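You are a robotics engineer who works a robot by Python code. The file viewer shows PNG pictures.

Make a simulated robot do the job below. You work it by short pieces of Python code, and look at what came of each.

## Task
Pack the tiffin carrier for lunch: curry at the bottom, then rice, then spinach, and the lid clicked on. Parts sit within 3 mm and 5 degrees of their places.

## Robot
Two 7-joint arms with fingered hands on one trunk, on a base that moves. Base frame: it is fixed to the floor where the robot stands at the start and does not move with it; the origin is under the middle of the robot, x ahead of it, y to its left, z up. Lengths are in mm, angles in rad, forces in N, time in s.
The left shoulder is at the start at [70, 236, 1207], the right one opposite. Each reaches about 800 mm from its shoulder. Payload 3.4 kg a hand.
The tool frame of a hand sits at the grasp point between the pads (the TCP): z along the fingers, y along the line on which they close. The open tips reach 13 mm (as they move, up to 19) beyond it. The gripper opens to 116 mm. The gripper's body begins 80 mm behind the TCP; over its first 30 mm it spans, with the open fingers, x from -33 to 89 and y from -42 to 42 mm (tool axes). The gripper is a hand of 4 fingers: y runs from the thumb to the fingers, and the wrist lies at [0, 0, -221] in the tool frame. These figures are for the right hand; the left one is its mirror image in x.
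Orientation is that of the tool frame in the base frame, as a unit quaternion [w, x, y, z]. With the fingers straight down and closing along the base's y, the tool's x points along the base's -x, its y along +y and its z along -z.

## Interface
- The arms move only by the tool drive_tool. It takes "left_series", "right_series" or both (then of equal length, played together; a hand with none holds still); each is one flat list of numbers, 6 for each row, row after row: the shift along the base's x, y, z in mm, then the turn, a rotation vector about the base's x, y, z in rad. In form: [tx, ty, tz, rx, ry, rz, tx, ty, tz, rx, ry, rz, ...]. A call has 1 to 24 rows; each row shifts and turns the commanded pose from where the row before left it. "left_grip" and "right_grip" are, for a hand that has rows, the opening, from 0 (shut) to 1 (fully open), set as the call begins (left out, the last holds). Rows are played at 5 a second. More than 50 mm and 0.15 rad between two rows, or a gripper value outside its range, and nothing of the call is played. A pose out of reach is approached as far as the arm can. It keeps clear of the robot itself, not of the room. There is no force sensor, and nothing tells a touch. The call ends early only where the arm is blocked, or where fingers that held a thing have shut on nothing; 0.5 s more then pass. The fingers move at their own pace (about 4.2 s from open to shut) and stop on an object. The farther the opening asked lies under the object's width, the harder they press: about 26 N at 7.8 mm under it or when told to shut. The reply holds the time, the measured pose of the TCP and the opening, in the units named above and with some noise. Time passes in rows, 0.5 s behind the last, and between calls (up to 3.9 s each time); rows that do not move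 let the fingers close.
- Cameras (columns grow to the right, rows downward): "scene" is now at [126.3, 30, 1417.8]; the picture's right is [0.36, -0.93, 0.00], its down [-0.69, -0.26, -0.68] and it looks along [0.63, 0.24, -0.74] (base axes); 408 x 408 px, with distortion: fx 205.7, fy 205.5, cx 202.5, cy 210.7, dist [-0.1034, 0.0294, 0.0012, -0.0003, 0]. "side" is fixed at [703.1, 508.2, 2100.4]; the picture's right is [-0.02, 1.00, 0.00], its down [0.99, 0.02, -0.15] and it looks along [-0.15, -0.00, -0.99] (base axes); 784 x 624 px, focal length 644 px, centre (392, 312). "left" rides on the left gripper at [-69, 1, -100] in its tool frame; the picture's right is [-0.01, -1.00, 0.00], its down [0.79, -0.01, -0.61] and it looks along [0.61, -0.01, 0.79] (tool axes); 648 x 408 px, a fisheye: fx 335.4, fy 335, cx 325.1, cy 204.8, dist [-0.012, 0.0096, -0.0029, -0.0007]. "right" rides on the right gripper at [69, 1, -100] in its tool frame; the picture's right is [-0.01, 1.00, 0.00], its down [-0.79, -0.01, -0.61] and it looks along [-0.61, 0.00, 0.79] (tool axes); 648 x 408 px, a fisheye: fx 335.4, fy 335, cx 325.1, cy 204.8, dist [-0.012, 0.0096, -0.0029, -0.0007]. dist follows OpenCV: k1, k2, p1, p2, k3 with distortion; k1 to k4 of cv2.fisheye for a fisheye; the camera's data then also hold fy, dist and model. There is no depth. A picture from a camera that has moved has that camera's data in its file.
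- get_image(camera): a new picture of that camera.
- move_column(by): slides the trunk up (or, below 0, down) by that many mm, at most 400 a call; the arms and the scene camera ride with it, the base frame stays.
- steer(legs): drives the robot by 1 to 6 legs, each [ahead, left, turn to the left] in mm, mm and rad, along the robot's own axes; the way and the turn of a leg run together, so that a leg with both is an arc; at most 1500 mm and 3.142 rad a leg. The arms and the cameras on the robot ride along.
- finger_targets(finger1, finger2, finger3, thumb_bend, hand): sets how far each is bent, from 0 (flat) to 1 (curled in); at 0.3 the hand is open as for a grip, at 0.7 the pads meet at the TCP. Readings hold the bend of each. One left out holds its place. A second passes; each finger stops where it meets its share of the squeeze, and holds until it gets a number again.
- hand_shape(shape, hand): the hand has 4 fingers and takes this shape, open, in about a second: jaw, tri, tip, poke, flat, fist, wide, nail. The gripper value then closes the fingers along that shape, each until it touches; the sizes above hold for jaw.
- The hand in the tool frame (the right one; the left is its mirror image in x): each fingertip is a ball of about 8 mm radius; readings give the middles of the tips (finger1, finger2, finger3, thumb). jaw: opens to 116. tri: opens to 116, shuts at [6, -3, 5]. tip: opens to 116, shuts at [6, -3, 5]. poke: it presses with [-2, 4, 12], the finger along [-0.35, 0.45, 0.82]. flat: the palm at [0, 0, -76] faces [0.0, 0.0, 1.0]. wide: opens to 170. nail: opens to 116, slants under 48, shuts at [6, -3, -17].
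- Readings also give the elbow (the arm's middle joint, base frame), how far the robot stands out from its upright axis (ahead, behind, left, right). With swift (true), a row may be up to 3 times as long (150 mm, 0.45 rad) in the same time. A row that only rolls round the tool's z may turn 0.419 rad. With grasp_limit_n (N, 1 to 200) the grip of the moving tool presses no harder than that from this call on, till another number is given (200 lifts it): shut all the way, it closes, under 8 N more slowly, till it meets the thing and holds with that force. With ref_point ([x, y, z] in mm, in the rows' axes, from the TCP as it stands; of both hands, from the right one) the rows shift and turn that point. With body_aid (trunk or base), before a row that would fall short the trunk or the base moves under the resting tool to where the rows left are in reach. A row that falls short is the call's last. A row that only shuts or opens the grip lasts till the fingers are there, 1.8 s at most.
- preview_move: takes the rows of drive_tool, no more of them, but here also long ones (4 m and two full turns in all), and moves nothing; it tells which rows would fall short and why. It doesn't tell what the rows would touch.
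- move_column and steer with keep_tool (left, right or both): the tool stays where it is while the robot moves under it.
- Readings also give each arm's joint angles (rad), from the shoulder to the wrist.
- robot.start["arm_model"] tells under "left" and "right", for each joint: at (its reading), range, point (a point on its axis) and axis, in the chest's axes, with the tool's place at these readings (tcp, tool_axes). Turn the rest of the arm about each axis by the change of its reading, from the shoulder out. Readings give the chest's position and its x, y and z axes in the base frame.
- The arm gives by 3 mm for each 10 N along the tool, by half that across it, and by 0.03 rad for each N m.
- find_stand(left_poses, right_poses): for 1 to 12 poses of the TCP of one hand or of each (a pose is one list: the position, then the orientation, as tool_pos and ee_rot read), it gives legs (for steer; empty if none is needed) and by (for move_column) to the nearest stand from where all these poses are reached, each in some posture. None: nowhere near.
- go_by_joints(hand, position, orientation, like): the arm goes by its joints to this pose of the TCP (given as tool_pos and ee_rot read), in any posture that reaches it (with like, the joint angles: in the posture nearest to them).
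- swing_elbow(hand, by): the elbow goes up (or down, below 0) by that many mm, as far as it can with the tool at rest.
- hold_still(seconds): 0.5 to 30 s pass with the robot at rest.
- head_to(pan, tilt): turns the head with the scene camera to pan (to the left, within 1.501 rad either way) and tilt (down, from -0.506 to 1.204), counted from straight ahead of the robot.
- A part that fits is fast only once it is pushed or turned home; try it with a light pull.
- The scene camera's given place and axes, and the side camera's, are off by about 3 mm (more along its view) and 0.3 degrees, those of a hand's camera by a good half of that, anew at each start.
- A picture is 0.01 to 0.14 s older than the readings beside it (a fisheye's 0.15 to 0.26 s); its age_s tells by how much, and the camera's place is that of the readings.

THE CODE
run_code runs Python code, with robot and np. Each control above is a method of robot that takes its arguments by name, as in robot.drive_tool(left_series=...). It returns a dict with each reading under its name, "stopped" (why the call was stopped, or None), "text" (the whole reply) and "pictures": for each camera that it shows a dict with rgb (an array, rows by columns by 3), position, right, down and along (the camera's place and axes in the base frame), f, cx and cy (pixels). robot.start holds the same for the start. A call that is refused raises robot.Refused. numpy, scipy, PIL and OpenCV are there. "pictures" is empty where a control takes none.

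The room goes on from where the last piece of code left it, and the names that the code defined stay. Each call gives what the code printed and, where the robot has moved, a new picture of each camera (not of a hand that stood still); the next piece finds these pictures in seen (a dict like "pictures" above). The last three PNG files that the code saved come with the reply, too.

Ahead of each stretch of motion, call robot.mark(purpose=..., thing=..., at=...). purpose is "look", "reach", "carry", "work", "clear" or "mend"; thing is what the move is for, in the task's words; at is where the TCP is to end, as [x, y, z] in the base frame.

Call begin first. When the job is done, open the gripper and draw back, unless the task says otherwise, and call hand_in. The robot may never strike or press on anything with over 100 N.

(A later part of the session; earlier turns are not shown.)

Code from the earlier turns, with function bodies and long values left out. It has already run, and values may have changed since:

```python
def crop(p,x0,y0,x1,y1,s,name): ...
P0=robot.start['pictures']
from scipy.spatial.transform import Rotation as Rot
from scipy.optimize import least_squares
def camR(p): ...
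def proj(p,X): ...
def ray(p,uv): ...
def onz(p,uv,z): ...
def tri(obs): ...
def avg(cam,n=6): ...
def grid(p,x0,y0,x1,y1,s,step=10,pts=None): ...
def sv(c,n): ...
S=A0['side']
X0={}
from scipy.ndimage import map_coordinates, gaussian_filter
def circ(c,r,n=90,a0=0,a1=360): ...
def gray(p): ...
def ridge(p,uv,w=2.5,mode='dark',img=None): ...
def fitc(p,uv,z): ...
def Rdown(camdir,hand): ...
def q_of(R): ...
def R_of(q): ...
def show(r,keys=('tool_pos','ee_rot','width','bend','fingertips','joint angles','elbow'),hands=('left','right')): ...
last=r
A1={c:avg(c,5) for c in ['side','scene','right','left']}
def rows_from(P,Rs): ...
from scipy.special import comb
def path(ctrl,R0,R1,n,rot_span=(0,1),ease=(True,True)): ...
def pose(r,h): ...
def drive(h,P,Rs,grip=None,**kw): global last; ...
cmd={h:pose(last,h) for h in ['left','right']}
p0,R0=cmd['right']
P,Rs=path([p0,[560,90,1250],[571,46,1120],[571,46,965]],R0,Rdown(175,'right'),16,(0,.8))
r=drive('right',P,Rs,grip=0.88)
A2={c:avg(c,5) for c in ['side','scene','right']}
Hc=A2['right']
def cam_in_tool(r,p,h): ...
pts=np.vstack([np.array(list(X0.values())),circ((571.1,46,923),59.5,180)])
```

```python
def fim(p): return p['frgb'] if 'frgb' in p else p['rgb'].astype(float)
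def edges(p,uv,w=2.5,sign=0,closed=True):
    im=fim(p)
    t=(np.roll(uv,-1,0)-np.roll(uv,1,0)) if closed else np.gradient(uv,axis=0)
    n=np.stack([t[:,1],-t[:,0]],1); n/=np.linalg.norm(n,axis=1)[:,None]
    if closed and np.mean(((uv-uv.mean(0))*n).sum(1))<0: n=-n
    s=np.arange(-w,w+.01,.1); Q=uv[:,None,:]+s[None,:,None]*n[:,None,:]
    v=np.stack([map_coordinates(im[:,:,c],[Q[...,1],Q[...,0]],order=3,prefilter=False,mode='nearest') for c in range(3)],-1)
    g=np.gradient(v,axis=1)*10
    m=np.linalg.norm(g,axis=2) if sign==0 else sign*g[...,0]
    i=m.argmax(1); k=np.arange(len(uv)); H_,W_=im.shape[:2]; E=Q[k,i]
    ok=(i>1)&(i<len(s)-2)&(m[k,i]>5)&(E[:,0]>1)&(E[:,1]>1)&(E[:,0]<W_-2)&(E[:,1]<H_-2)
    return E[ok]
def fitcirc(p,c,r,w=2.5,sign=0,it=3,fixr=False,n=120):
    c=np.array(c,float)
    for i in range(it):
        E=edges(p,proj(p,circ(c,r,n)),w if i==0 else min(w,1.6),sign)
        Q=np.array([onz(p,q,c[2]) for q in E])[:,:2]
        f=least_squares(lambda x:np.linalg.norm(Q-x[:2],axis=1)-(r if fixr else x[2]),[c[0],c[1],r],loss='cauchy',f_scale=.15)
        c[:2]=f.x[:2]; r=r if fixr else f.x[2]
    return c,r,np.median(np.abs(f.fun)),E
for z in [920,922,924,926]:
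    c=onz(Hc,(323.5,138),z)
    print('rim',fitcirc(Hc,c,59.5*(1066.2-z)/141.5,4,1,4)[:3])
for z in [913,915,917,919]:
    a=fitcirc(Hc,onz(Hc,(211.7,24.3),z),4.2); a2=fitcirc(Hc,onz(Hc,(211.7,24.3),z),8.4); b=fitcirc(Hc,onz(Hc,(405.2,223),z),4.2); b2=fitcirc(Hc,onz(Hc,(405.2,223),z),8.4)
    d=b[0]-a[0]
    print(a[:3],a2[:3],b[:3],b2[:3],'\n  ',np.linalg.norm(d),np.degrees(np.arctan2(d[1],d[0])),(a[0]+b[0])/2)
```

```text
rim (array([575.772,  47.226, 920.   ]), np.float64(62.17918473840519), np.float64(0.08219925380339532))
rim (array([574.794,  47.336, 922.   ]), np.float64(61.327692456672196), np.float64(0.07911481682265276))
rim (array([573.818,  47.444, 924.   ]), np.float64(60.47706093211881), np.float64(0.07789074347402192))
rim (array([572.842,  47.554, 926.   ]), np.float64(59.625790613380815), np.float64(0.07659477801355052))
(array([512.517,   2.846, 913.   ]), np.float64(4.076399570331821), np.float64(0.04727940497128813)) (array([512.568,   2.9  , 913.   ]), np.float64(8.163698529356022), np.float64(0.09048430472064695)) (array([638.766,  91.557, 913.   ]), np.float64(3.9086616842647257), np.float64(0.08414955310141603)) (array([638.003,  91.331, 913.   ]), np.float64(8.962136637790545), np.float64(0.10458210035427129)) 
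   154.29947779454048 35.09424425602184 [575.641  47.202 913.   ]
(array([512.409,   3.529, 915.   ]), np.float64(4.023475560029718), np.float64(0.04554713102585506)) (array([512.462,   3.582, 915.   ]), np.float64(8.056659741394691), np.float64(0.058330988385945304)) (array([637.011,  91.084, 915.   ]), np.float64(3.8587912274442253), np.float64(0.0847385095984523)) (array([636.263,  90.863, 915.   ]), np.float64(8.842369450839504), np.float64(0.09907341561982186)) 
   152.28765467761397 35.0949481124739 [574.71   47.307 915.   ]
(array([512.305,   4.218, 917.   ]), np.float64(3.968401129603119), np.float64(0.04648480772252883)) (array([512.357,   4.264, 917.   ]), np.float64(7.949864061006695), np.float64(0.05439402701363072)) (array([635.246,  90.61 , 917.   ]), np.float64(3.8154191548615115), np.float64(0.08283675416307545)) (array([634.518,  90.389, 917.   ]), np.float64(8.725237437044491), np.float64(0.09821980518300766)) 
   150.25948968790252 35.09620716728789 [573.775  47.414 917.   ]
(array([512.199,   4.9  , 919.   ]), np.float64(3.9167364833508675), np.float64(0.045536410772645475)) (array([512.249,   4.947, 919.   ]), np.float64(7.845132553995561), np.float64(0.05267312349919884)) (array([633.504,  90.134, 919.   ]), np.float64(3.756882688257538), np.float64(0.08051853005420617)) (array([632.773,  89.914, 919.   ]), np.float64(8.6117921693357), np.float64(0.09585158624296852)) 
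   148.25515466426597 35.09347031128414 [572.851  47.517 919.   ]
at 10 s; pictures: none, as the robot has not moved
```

```python
def rel(h,d,n,rv=(0,0,0),grip=None,ease=(True,True),**kw):
    p,R=cmd[h]; P,Rs=path([p,p+np.array(d,float)],R,Rot.from_rotvec(np.radians(rv))*R,n,ease=ease); return drive(h,P,Rs,grip,**kw)
robot.mark(purpose='reach',thing='curry tin',at=[573,47.5,914])
r=rel('right',[0,0,-51],5)
r=rel('right',[0,0,0],1,grip=0.0,grasp_limit_n=20); show(r,hands=['right']); print(r['text'][:300])
```

```text
right stopped None t 11.7 cmd [571.  46. 914.] meas [571.2  48.5 914.5] roterr [ 0.134  0.453 -0.044] w 149.7
right stopped None t 13.9 cmd [571.  46. 914.] meas [571.   47.4 914.9] roterr [0.015 0.343 0.071] w 110.5
stopped None clock 13.9 base [207.1, 341.5, 0.082] chest [212.5, 341.3, 1327.0]
  right tool_pos [571.0, 47.4, 914.9]
  right ee_rot [-0.003, 0.043, 0.999, 0.0]
  right width 110.5
  right bend [0.32, 0.3, 0.31, 0.32]
  right fingertips [[18.8, 62.7, 5.2], [-19.2, 66.0, 3.7], [-18.4, -65.7, 4.5], [19.9, -60.9, 5.3]]
  right joint angles [1.492, 1.356, -2.154, 2.103, -1.958, 1.026, 2.599]
  right elbow [400.4, -142.2, 1302.5]
clock: 13.9
left_tool_pos: [502.6, 669.2, 1298.6]
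left_ee_rot: [-0.001, -0.04, 0.999, 0.0]
left_width: 115.8
left_shape: jaw
left_bend: [0.3, 0.3, 0.3, 0.3]
left_fingertips: [[-19.3, 66.0, 4.4], [19.5, 65.8, 5.4], [19.3, -66.6, 4.9], [-19.1, -66.4, 5.5]]
left_joint angles: [0.227, 2.093, 0.283, 2.17
at 14 s; pictures: scene, right, side
```

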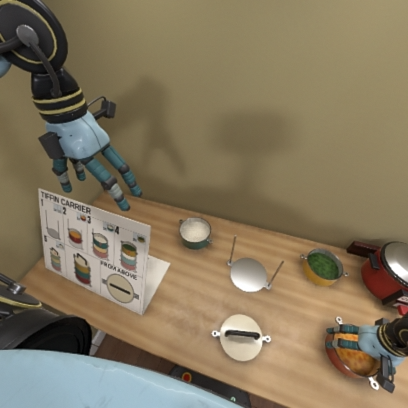

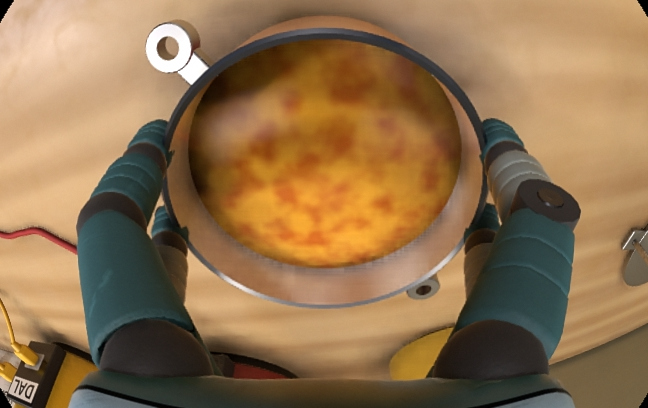

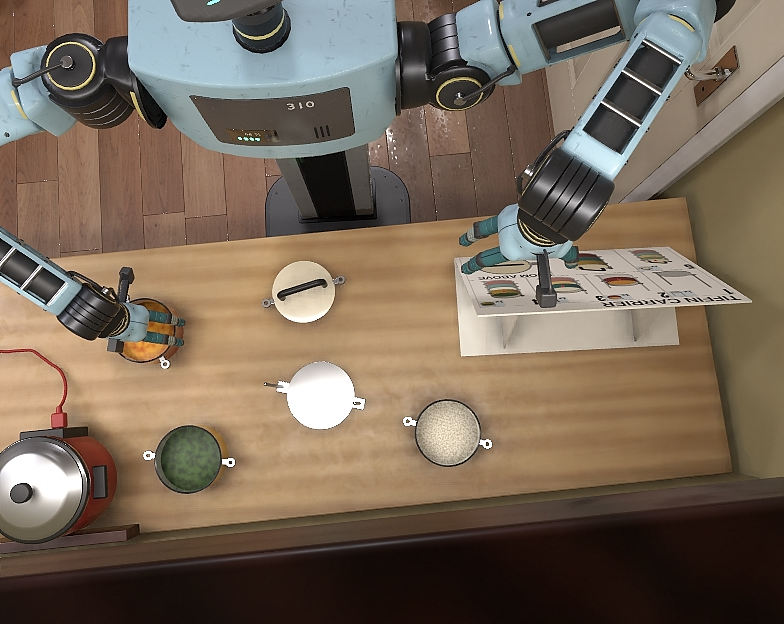

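```python
RS=74.05; RR=59.6; RH=3.9; RO=7.85; DZ=-7.0
def tinmodel(dz=DZ):
    return [((0,0,0),RR,1,160,1.0),((RS,0,dz),RH,0,30,1.0),((RS,0,dz),RO,0,40,.7),((-RS,0,dz),RH,0,30,1.0)]
def fitpose(p,x0,model,w0=4,it=4,level=False):
    # x: centre(3), tilt rotvec x,y (rad), yaw (rad)
    x=np.array(x0,float)
    def RT(x): return Rot.from_rotvec([x[3],x[4],0])*Rot.from_euler('z',x[5]),x[:3]
    for i in range(it):
        R,t=RT(x); obs=[]
        for c,r,sg,n,wt in model:
            E=edges(p,proj(p,R.apply(circ(c,r,n))+t),[w0,2.5,1.6,1.6,1.6][i],sg)
            if len(E): obs.append((np.array(c),r,np.array([ray(p,q)[1] for q in E]),E,wt))
        o=np.array(p['position'])
        def res(x):
            R,t=RT(x); ol=R.inv().apply(o-t); out=[]
            for c,r,D,E,wt in obs:
                Dl=R.inv().apply(D); Q=ol+Dl*((c[2]-ol[2])/Dl[:,2])[:,None]
                out.append(wt*(np.linalg.norm(Q[:,:2]-c[:2],axis=1)-r))
            if level: out.append(x[3:5]*1e3)
            return np.concatenate(out)
        if level: x[3:5]=0
        f=least_squares(res,x,loss='cauchy',f_scale=.15); x=f.x
    R,t=RT(x)
    return dict(x=x,R=R,t=t,err=np.median(np.abs(f.fun)),E=np.vstack([o_[3] for o_ in obs]),M=np.vstack([R.apply(circ(c,r,n))+t for c,r,sg,n,wt in model]))
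def rep(f): print('centre',f['t'],'tilt',np.degrees(f['x'][3:5]),'yaw',np.degrees(f['x'][5]),'err',round(f['err'],3))
A3={c:avg(c,4) for c in ['side','right']}
f=fitpose(A2['right'],[572.85,47.5,926,0,0,np.radians(215.1)],tinmodel()); rep(f)
Hc=A3['right']; print(Hc['position'])
f=fitpose(Hc,[572,47.5,926,0,0,np.radians(215.1)],tinmodel(),6); rep(f); f3=f
sv(grid(Hc,130,0,520,320,4,20,pts=proj(Hc,f['M'])),'a.png')
```

```text
centre [572.837  47.6   926.146] tilt [-0.131  0.125] yaw 215.0529926745194 err 0.062
[ 502.9   54.8 1016.7]
centre [572.657  47.877 925.114] tilt [-0.026  0.221] yaw 215.10641989987386 err 0.046
at 14 s; pictures: a.png
```

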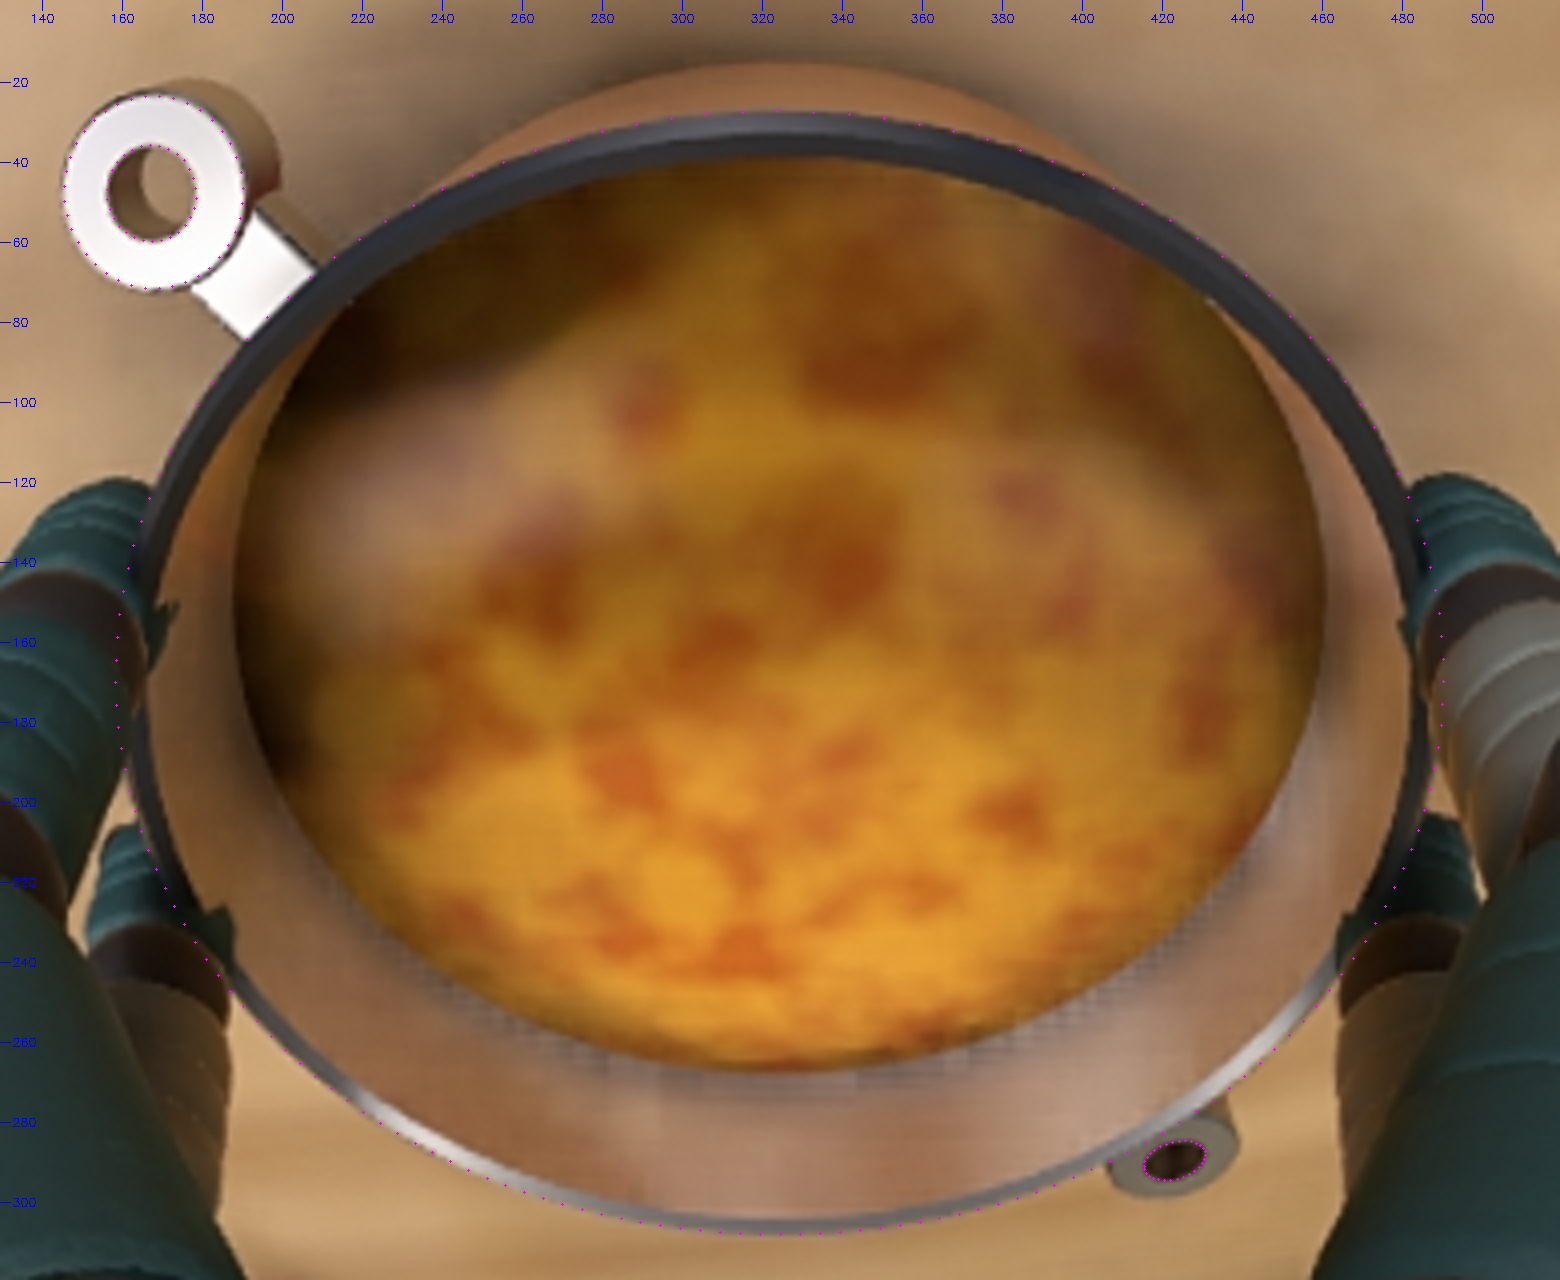

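```python
rods=np.array([[670.3,300.7,1046],[698.5,446.6,1046]])
def rodclear(P,below=38,rad=60):
    out=[]
    Pd=np.vstack([np.linspace(P[i],P[i+1],6) for i in range(len(P)-1)])
    for q in Pd:
        for rd in rods:
            out.append(np.hypot(max(np.linalg.norm(q[:2]-rd[:2])-rad-2.5,0),max(q[2]-below-rd[2],0)))
    return min(out)
p0,R0=cmd['right']
P,Rs=path([p0,[571,46,1080],[575,60,1170],[683,372,1160],[683,372,1150],[683,372,1064]],R0,Rdown(219,'right'),19,(.08,.8))
print(rodclear(P),np.abs(np.diff(P,axis=0)).max()); print(P[-8:])
assert rodclear(P)>8
robot.mark(purpose='carry',thing='curry tin',at=[684,373,918])
r=drive('right',P,Rs); show(r,hands=['right'])
```

```text
9.39799246521926 33.53325920834334
[[ 638.762  243.883 1142.363]
 [ 649.774  275.815 1143.556]
 [ 660.77   307.675 1141.151]
 [ 671.465  338.637 1133.09 ]
 [ 680.185  363.862 1113.226]
 [ 682.717  371.181 1089.331]
 [ 682.991  371.974 1072.453]
 [ 683.     372.    1064.   ]]
right stopped None t 19.3 cmd [ 683.  372. 1064.] meas [ 683.4  375.5 1063.5] roterr [-0.115  0.324 -0.101] w 109.9
stopped None clock 19.3 base [207.1, 341.5, 0.082] chest [214.4, 344.4, 1325.6]
  right tool_pos [683.4, 375.5, 1063.5]
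  right ee_rot [-0.003, -0.333, 0.943, 0.0]
  right width 109.9
  right bend [0.32, 0.3, 0.31, 0.33]
  right fingertips [[18.8, 62.7, 5.2], [-19.2, 66.0, 3.7], [-18.4, -65.7, 4.5], [19.9, -60.9, 5.3]]
  right joint angles [1.623, 0.257, -1.756, 1.492, -1.504, 1.407, 2.196]
  right elbow [572.4, 93.8, 1336.2]
at 19 s; pictures: scene, right, side
```

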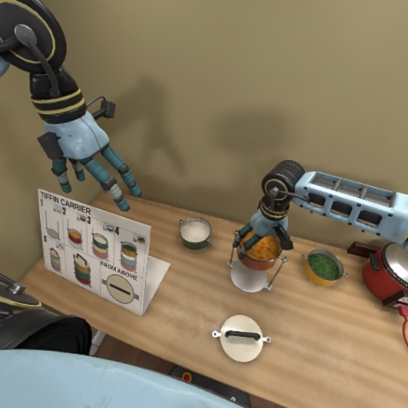

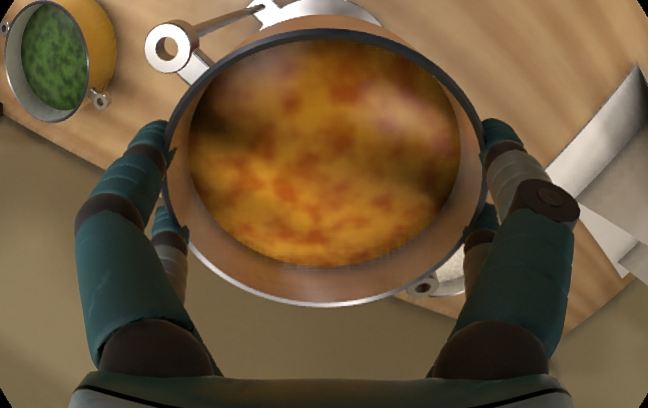

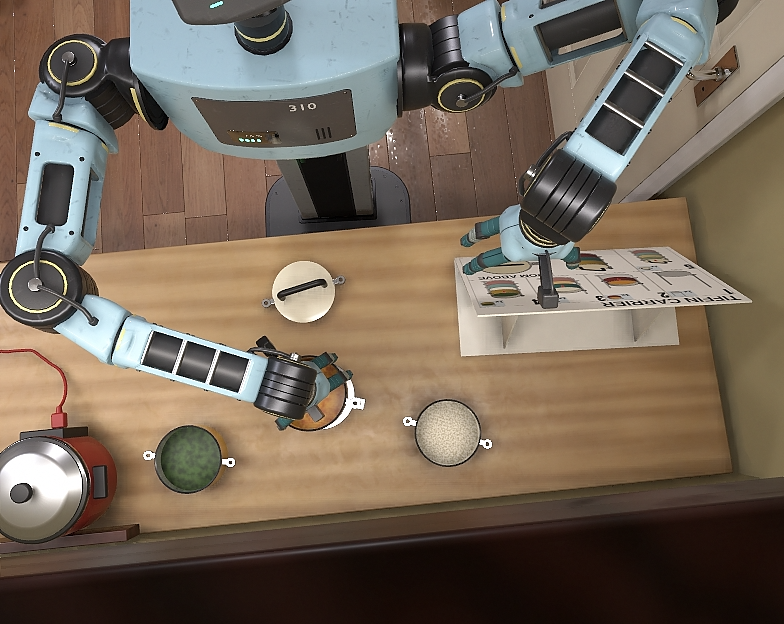

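```python
A4={c:avg(c,5) for c in ['side','right','scene']}
Hc=A4['right']; print(Hc['position'])
def carry_guess(f,pold,pnew):
    T=camR(pnew).T@camR(pold); t=T@(f['t']-pold['position'])+pnew['position']; R=Rot.from_matrix(T)*f['R']
    ex=R.apply([1,0,0]); yaw=np.arctan2(ex[1],ex[0])%(2*np.pi); rv=(R*Rot.from_euler('z',-yaw)).as_rotvec()
    return [*t,rv[0],rv[1],yaw]
f=fitpose(Hc,carry_guess(f3,A3['right'],Hc),tinmodel()); rep(f); f4=f
print('guess',np.array(carry_guess(f3,A3['right'],Hc)))
rA=f['R'].apply([RS,0,DZ])+f['t']; rB=f['R'].apply([-RS,0,DZ])+f['t']; print(rA,rB)
ln=lambda q,z0=881,z1=1046,n=30:np.array([[q[0],q[1],z] for z in np.linspace(z0,z1,n)])
sv(grid(Hc,135,0,400,90,6,10,pts=proj(Hc,np.vstack([ln(rA),circ([*f['t'][:2],882],63,180)]))),'a.png')
sv(np.hstack([grid(A4['side'],335,385,375,420,18,5,pts=proj(S,[rB])),grid(S,335,385,375,420,18,5)]),'b.png')
sv(grid(A4['scene'],215,215,305,300,12,10,pts=proj(A4['scene'],[rA,rB])),'c.png')
```

```text
[ 628.7  332.2 1165.2]
centre [ 683.606  375.777 1073.231] tilt [-0.906  0.298] yaw 258.9289482210229 err 0.035
guess [ 683.56   375.737 1073.565   -0.001    0.005    4.52 ]
[ 669.353  303.005 1067.455] [ 697.786  448.329 1065.01 ]
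at 19 s; pictures: a.png, b.png, c.png
```

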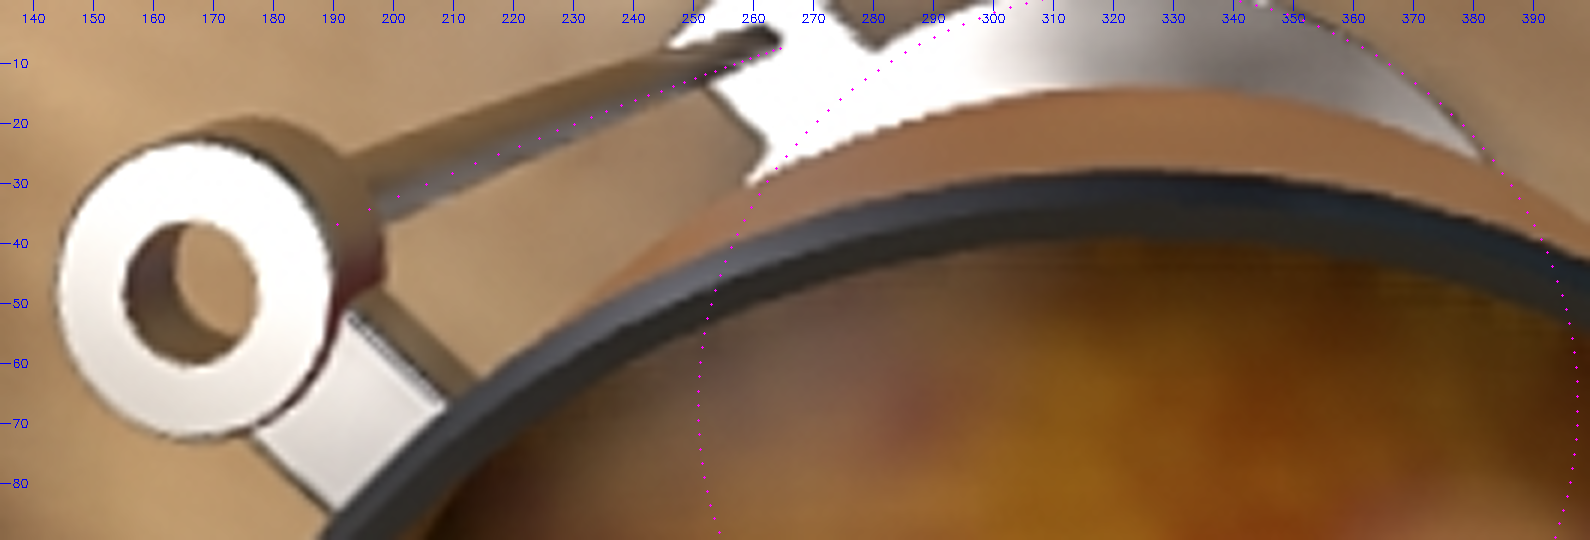

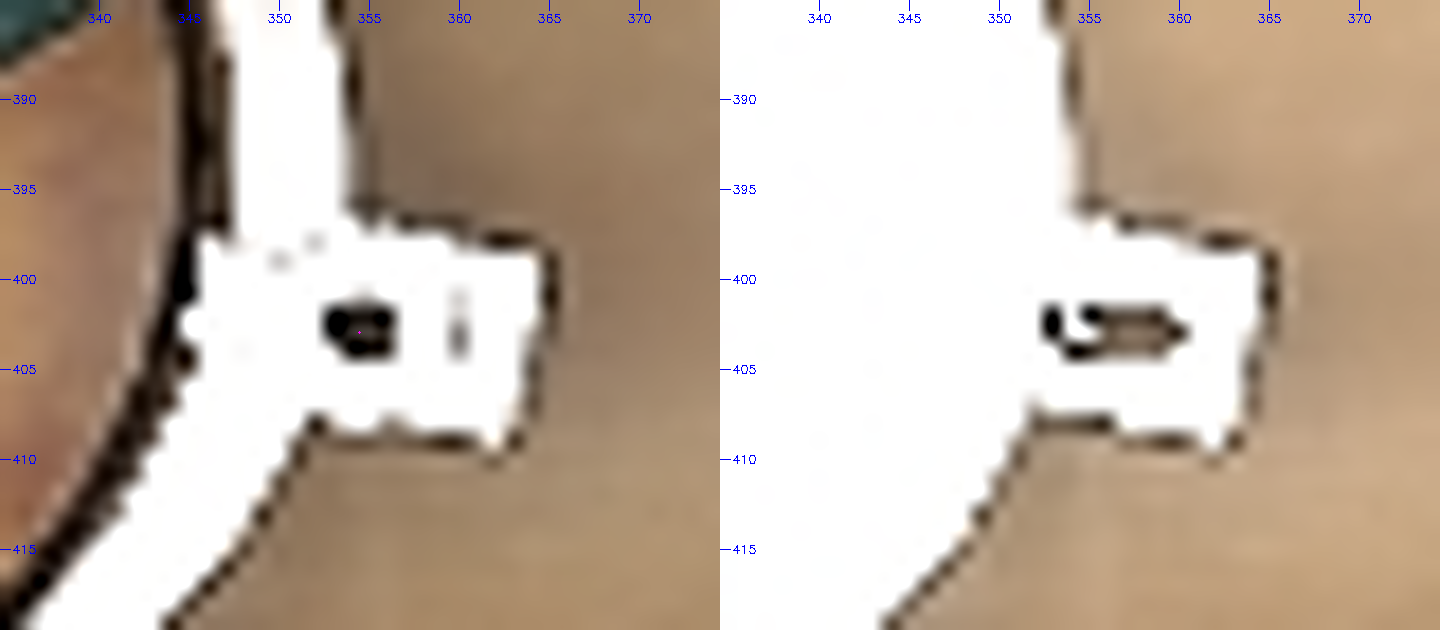

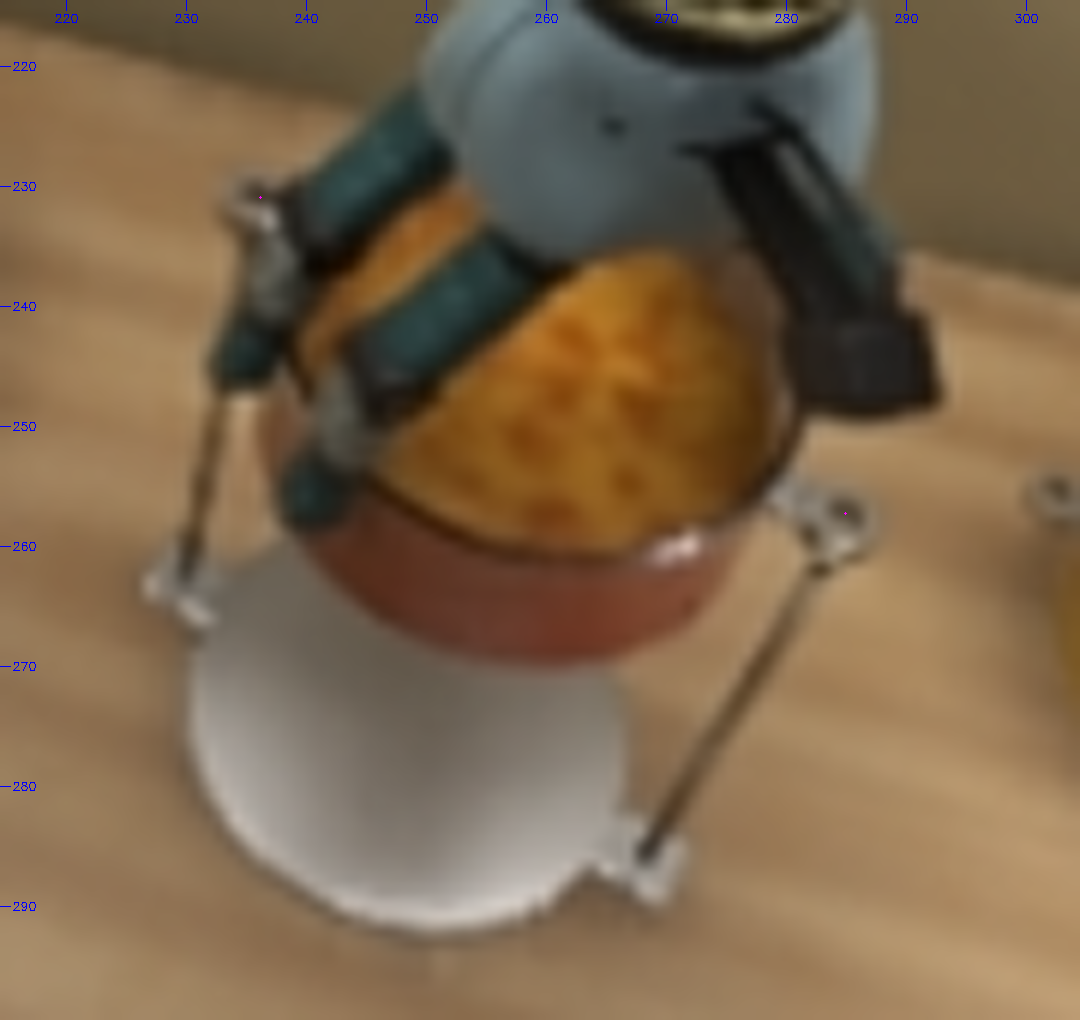

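```python
def rodfit(p,q,z0,z1,r=2.5,n=25,w=3):
    # returns lateral offset (mm, along l) of the rod from q at several heights
    o=p['position']; v=np.array([q[0]-o[0],q[1]-o[1],0]); dist=np.linalg.norm(v); v/=dist; l=np.cross([0,0,1],v)
    im=fim(p); out=[]
    s=np.arange(-7,7.01,.05)
    for z in np.linspace(z0,z1,n):
        uv=proj(p,np.array([q[0],q[1],z])+s[:,None]*l)
        val=np.stack([map_coordinates(im[:,:,c],[uv[:,1],uv[:,0]],order=3,prefilter=False,mode='nearest') for c in range(3)],-1)
        g=np.gradient(val[:,0]); a=s[g.argmin()]; b=s[g.argmax()]
        out.append((z,(a+b)/2,b-a))
    return np.array(out),v,l
o,v,l=rodfit(Hc,rA,890,1030,n=15); print(o,v,l)
for z in [880,883,886]:
    print(z,'rod base',onz(Hc,(262.0,6.0),z),'plate side',fitcirc(S,[683,373,z],63,sign=-1)[:3])
E=edges(Hc,proj(Hc,circ([683.6,374.5,883],63,30,108,135)),3,closed=False); print(E)
Q=np.array([onz(Hc,q,883) for q in E]); print(np.linalg.norm(Q[:,:2]-[683.6,373.8],axis=1))
print('A1 plate',[fitcirc(A1['right'],[683,373,z],63)[:3] for z in [880,883,886]])
print('side ring B',onz(S,(354.7,402.8),1065),'tip',onz(S,(354.4,402.6),1045),onz(S,(264.9,383.5),1045))
for uv in [(245.5,7.5),(280.5,8.3),(262.5,24.5)]: print(onz(Hc,uv,883))
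```

```text
[[ 890.      -1.825    4.65 ]
 [ 900.      -1.8      4.7  ]
 [ 910.      -1.775    5.05 ]
 [ 920.      -1.65     5.1  ]
 [ 930.      -1.575    4.95 ]
 [ 940.      -4.625   -1.35 ]
 [ 950.      -1.825    5.55 ]
 [ 960.      -1.55     5.2  ]
 [ 970.      -1.475    5.35 ]
 [ 980.      -1.425    5.55 ]
 [ 990.      -1.25     5.7  ]
 [1000.      -1.3      5.5  ]
 [1010.      -1.375    5.55 ]
 [1020.      -1.25     5.6  ]
 [1030.      -1.25     5.7  ]] [ 0.812 -0.583  0.   ] [ 0.583  0.812 -0.   ]
880 rod base [669.638 300.289 880.   ] plate side (array([683.067, 373.026, 880.   ]), np.float64(62.81856214832247), np.float64(0.27693354866867637))
883 rod base [669.208 300.624 883.   ] plate side (array([683.133, 373.378, 883.   ]), np.float64(62.638528568776685), np.float64(0.24204376897029434))
886 rod base [668.777 300.96  886.   ] plate side (array([683.201, 373.711, 886.   ]), np.float64(62.493739355294245), np.float64(0.226760669725671))
[]
Traceback (most recent call last):
  File "code15", line 17, in <module>
    Q=np.array([onz(Hc,q,883) for q in E]); print(np.linalg.norm(Q[:,:2]-[683.6,373.8],axis=1))
                                                                 ~^^^^^^
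IndexError: too many indices for array: array is 1-dimensional, but 2 were indexed
at 19 s; pictures: none, as the robot has not moved
```

```python
uv=np.array([(350,1.5),(355,3.8),(360,6.5),(365,9.8),(370,13.8),(375,18.5),(379,23)],float)
E=edges(Hc,uv,3,closed=False); Q=np.array([onz(Hc,q,883) for q in E]); print(E,Q,np.linalg.norm(Q[:,:2]-[683.6,373.8],axis=1))
print('A1 plate',[fitcirc(A1['right'],[683,373,z],63)[:3] for z in [880,883,886]])
print('side ring B',onz(S,(354.7,402.8),1065),'tip',onz(S,(354.4,402.6),1045),onz(S,(264.9,383.5),1045))
for uv in [(245.5,7.5),(280.5,8.3),(262.5,24.5)]: print(onz(Hc,uv,883))
print(tri([(S,(354.4,402.6)),(A1['right'],(357,194.6))]),tri([(S,(264.9,383.5)),(A1['right'],(253.2,173))]))
```

```text
[[349.707   2.136]
 [355.537   2.727]
 [360.617   5.471]
 [364.705  10.204]
 [369.803  14.026]
 [374.929  18.57 ]
 [377.131  24.661]] [[624.231 354.629 883.   ]
 [621.603 358.499 883.   ]
 [620.744 363.085 883.   ]
 [621.682 368.172 883.   ]
 [621.456 373.397 883.   ]
 [621.649 379.069 883.   ]
 [624.424 383.851 883.   ]] [62.388 63.858 63.763 62.173 62.145 62.174 60.023]
A1 plate [(array([681.483, 374.031, 880.   ]), np.float64(63.88765759245702), np.float64(0.45574990103760626)), (array([679.992, 374.269, 883.   ]), np.float64(63.392601696923194), np.float64(0.5110623458446568)), (array([678.519, 374.328, 886.   ]), np.float64(63.01439835146828), np.float64(0.44040371367139386))]
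side ring B [ 697.496  448.654 1065.   ] tip [ 697.076  447.008 1045.   ] [ 669.142  300.173 1045.   ]
[677.825 289.985 883.   ]
[662.2   314.174 883.   ]
[681.916 310.283 883.   ]
(array([ 697.   ,  446.93 , 1040.858]), [array([ 0.1 , -0.03]), array([-0.12,  0.03])]) (array([ 669.049,  299.511, 1042.164]), [array([-0.06, -0.  ]), array([ 0.07, -0.  ])])
at 19 s; pictures: none, as the robot has not moved
```

```python
r=rel('right',[-0.1,-1.7,-13],3,rv=(0.8,-0.15,0.2))
def look(h,fprev,pprev,model=None,dz=DZ,n=4,w0=4):
    A={c:avg(c,n) for c in ['side',h]}; Hc=A[h]
    f=fitpose(Hc,carry_guess(fprev,pprev,Hc),model or tinmodel(),w0); rep(f)
    f['rA']=f['R'].apply([RS,0,dz])+f['t']; f['rB']=f['R'].apply([-RS,0,dz])+f['t']; print('cam',Hc['position'],'rings',f['rA'],f['rB'])
    return A,f
A5,f5=look('right',f4,A4['right']); Hc=A5['right']
print(rodfit(Hc,f5['rA'],890,1020,n=8))
sv(grid(Hc,135,0,400,90,6,10,pts=proj(Hc,np.vstack([ln(f5['rA']),circ([*f5['t'][:2],883],62.5,180)]))),'a.png')
sv(np.hstack([grid(A5['side'],335,385,375,420,18,5,pts=proj(S,[f5['rB']])),grid(S,335,385,375,420,18,5)]),'b.png')
```

```text
right stopped None t 20.6 cmd [ 682.9  370.3 1051. ] meas [ 683.6  374.  1052.3] roterr [-0.368  0.304 -0.191] w 110.1
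centre [ 685.304  374.331 1060.999] tilt [-0.268  0.011] yaw 259.1445141415771 err 0.044
cam [ 629.7  329.9 1152.3] rings [ 671.356  301.574 1054.342] [ 699.248  447.023 1053.656]
(array([[ 890.   ,   -0.35 ,    5.6  ],
       [ 908.571,   -0.25 ,    5.4  ],
       [ 927.143,   -3.875,   -2.05 ],
       [ 945.714,   -0.225,    5.55 ],
       [ 964.286,   -0.1  ,    5.7  ],
       [ 982.857,    0.025,    5.75 ],
       [1001.429,    0.125,    5.65 ],
       [1020.   ,    0.125,    5.65 ]]), array([ 0.827, -0.562,  0.   ]), array([ 0.562,  0.827, -0.   ]))
at 21 s; pictures: scene, right, side, a.png, b.png
```

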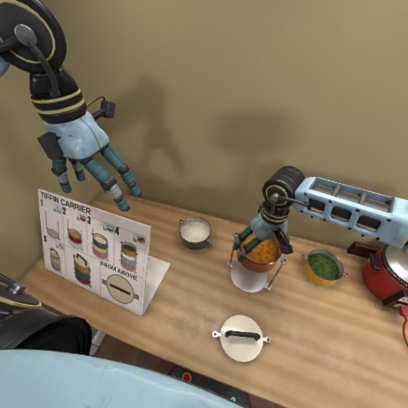

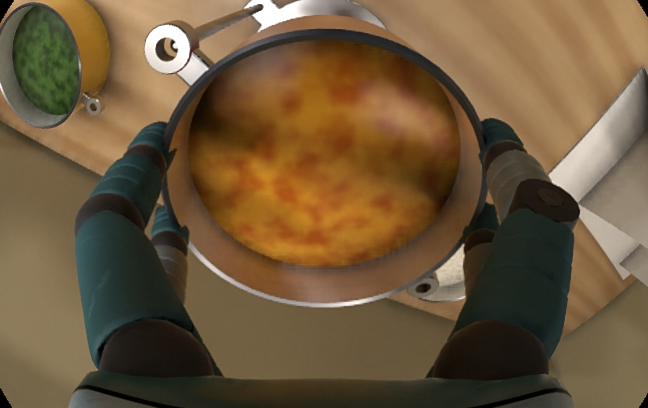

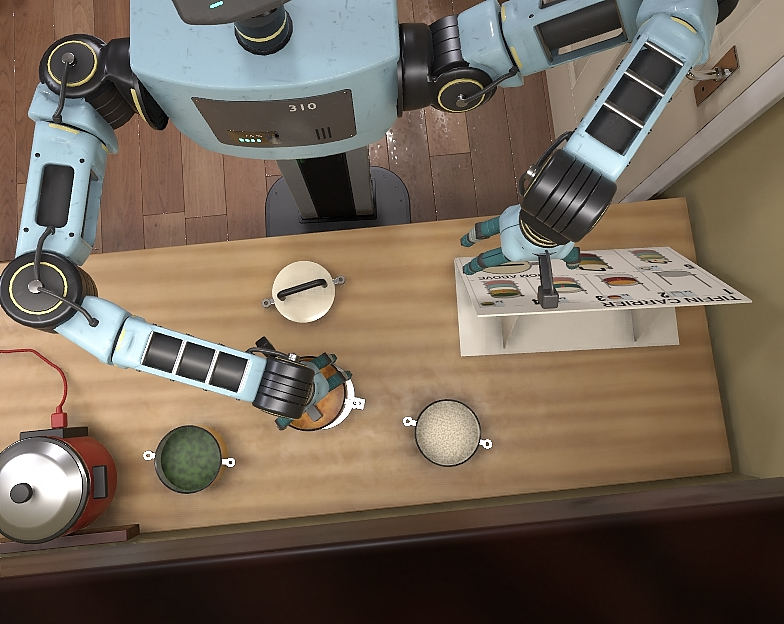

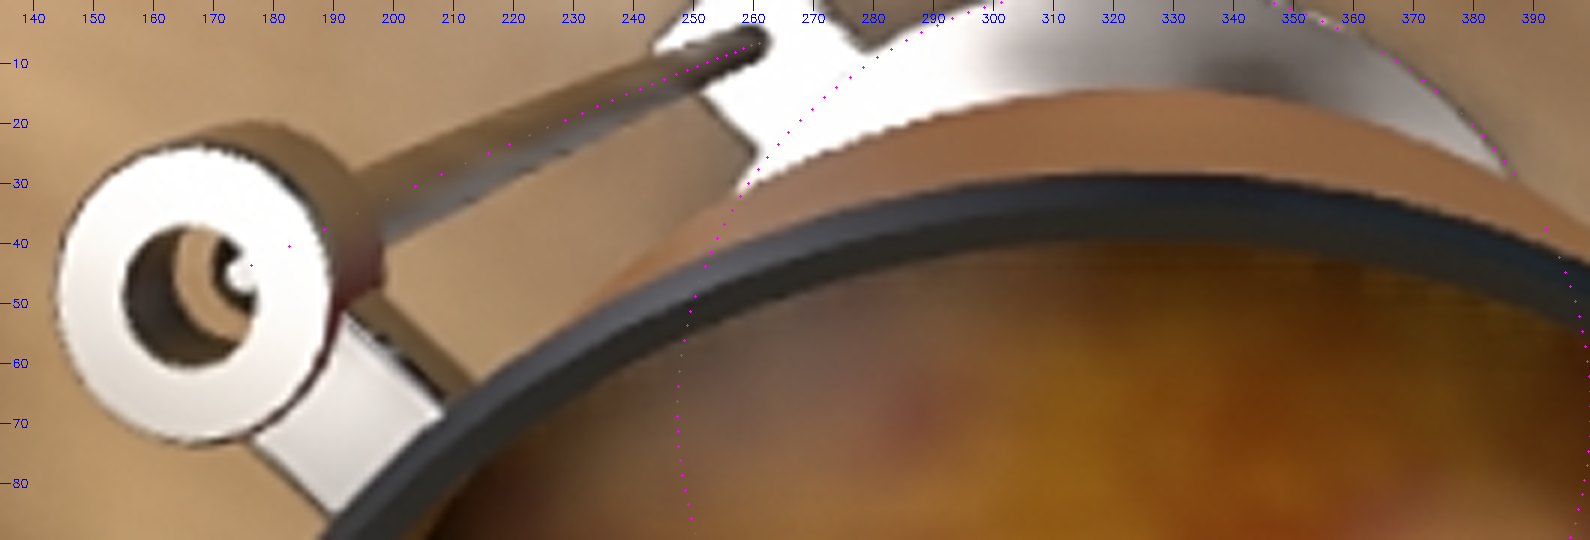

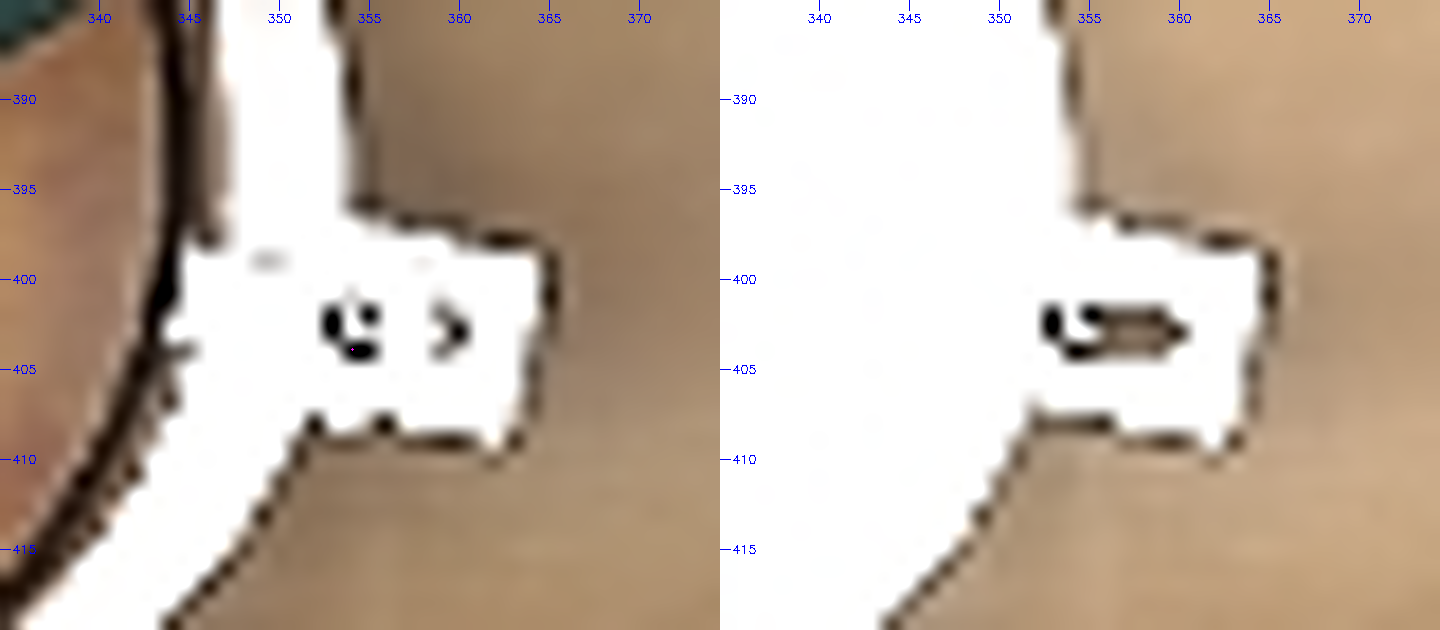

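```python
def inhand(f,p):
    return camR(p)@(f['t']-p['position']), Rot.from_matrix(camR(p))*f['R']
def slip(f,p,f0,p0):
    t,R=inhand(f,p); t0,R0=inhand(f0,p0)
    d=camR(p).T@(t-t0); a=camR(p).T@np.degrees((R*R0.inv()).as_rotvec()); print('slip',d,a); return np.linalg.norm(d),np.linalg.norm(a)
r=rel('right',[0,0,-20],5)
A6,f6=look('right',f5,A5['right'],n=2); d,a=slip(f6,A6['right'],f5,A5['right'])
sv(grid(A6['right'],130,0,520,320,3,20),'a.png')
if d<0.8 and a<0.8 and r['stopped'] is None and abs(f6['t'][2]-1041)<2.5:
    r=rel('right',[0,0,-112],11)
    A7,f7=look('right',f6,A6['right']); slip(f7,A7['right'],f5,A5['right'])
    sv(grid(A7['right'],0,0,520,400,3,20),'b.png')
```

```text
right stopped None t 22.3 cmd [ 682.9  370.3 1031. ] meas [ 683.4  372.7 1032.1] roterr [-0.33   0.197 -0.3  ] w 110.1
centre [ 685.024  374.5   1040.251] tilt [-0.183 -0.123] yaw 259.09685439488646 err 0.048
cam [ 629.3  330.  1131.4] rings [ 671.032  301.764 1033.454] [ 699.046  447.19  1033.049]
slip [-0.005 -0.002  0.042] [ 0.009 -0.082  0.005]
right stopped None t 25.2 cmd [682.9 370.3 919. ] meas [681.8 373.3 922.2] roterr [-0.33   0.196 -0.154] w 110.1
centre [683.869 375.169 930.932] tilt [-0.342 -0.553] yaw 258.925213169397 err 0.063
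cam [ 628.   330.7 1021.8] rings [669.711 302.457 924.229] [698.162 447.797 923.636]
slip [0.033 0.016 0.281] [-0.149 -0.468 -0.117]
at 25 s; pictures: scene, right, side, a.png, b.png
```

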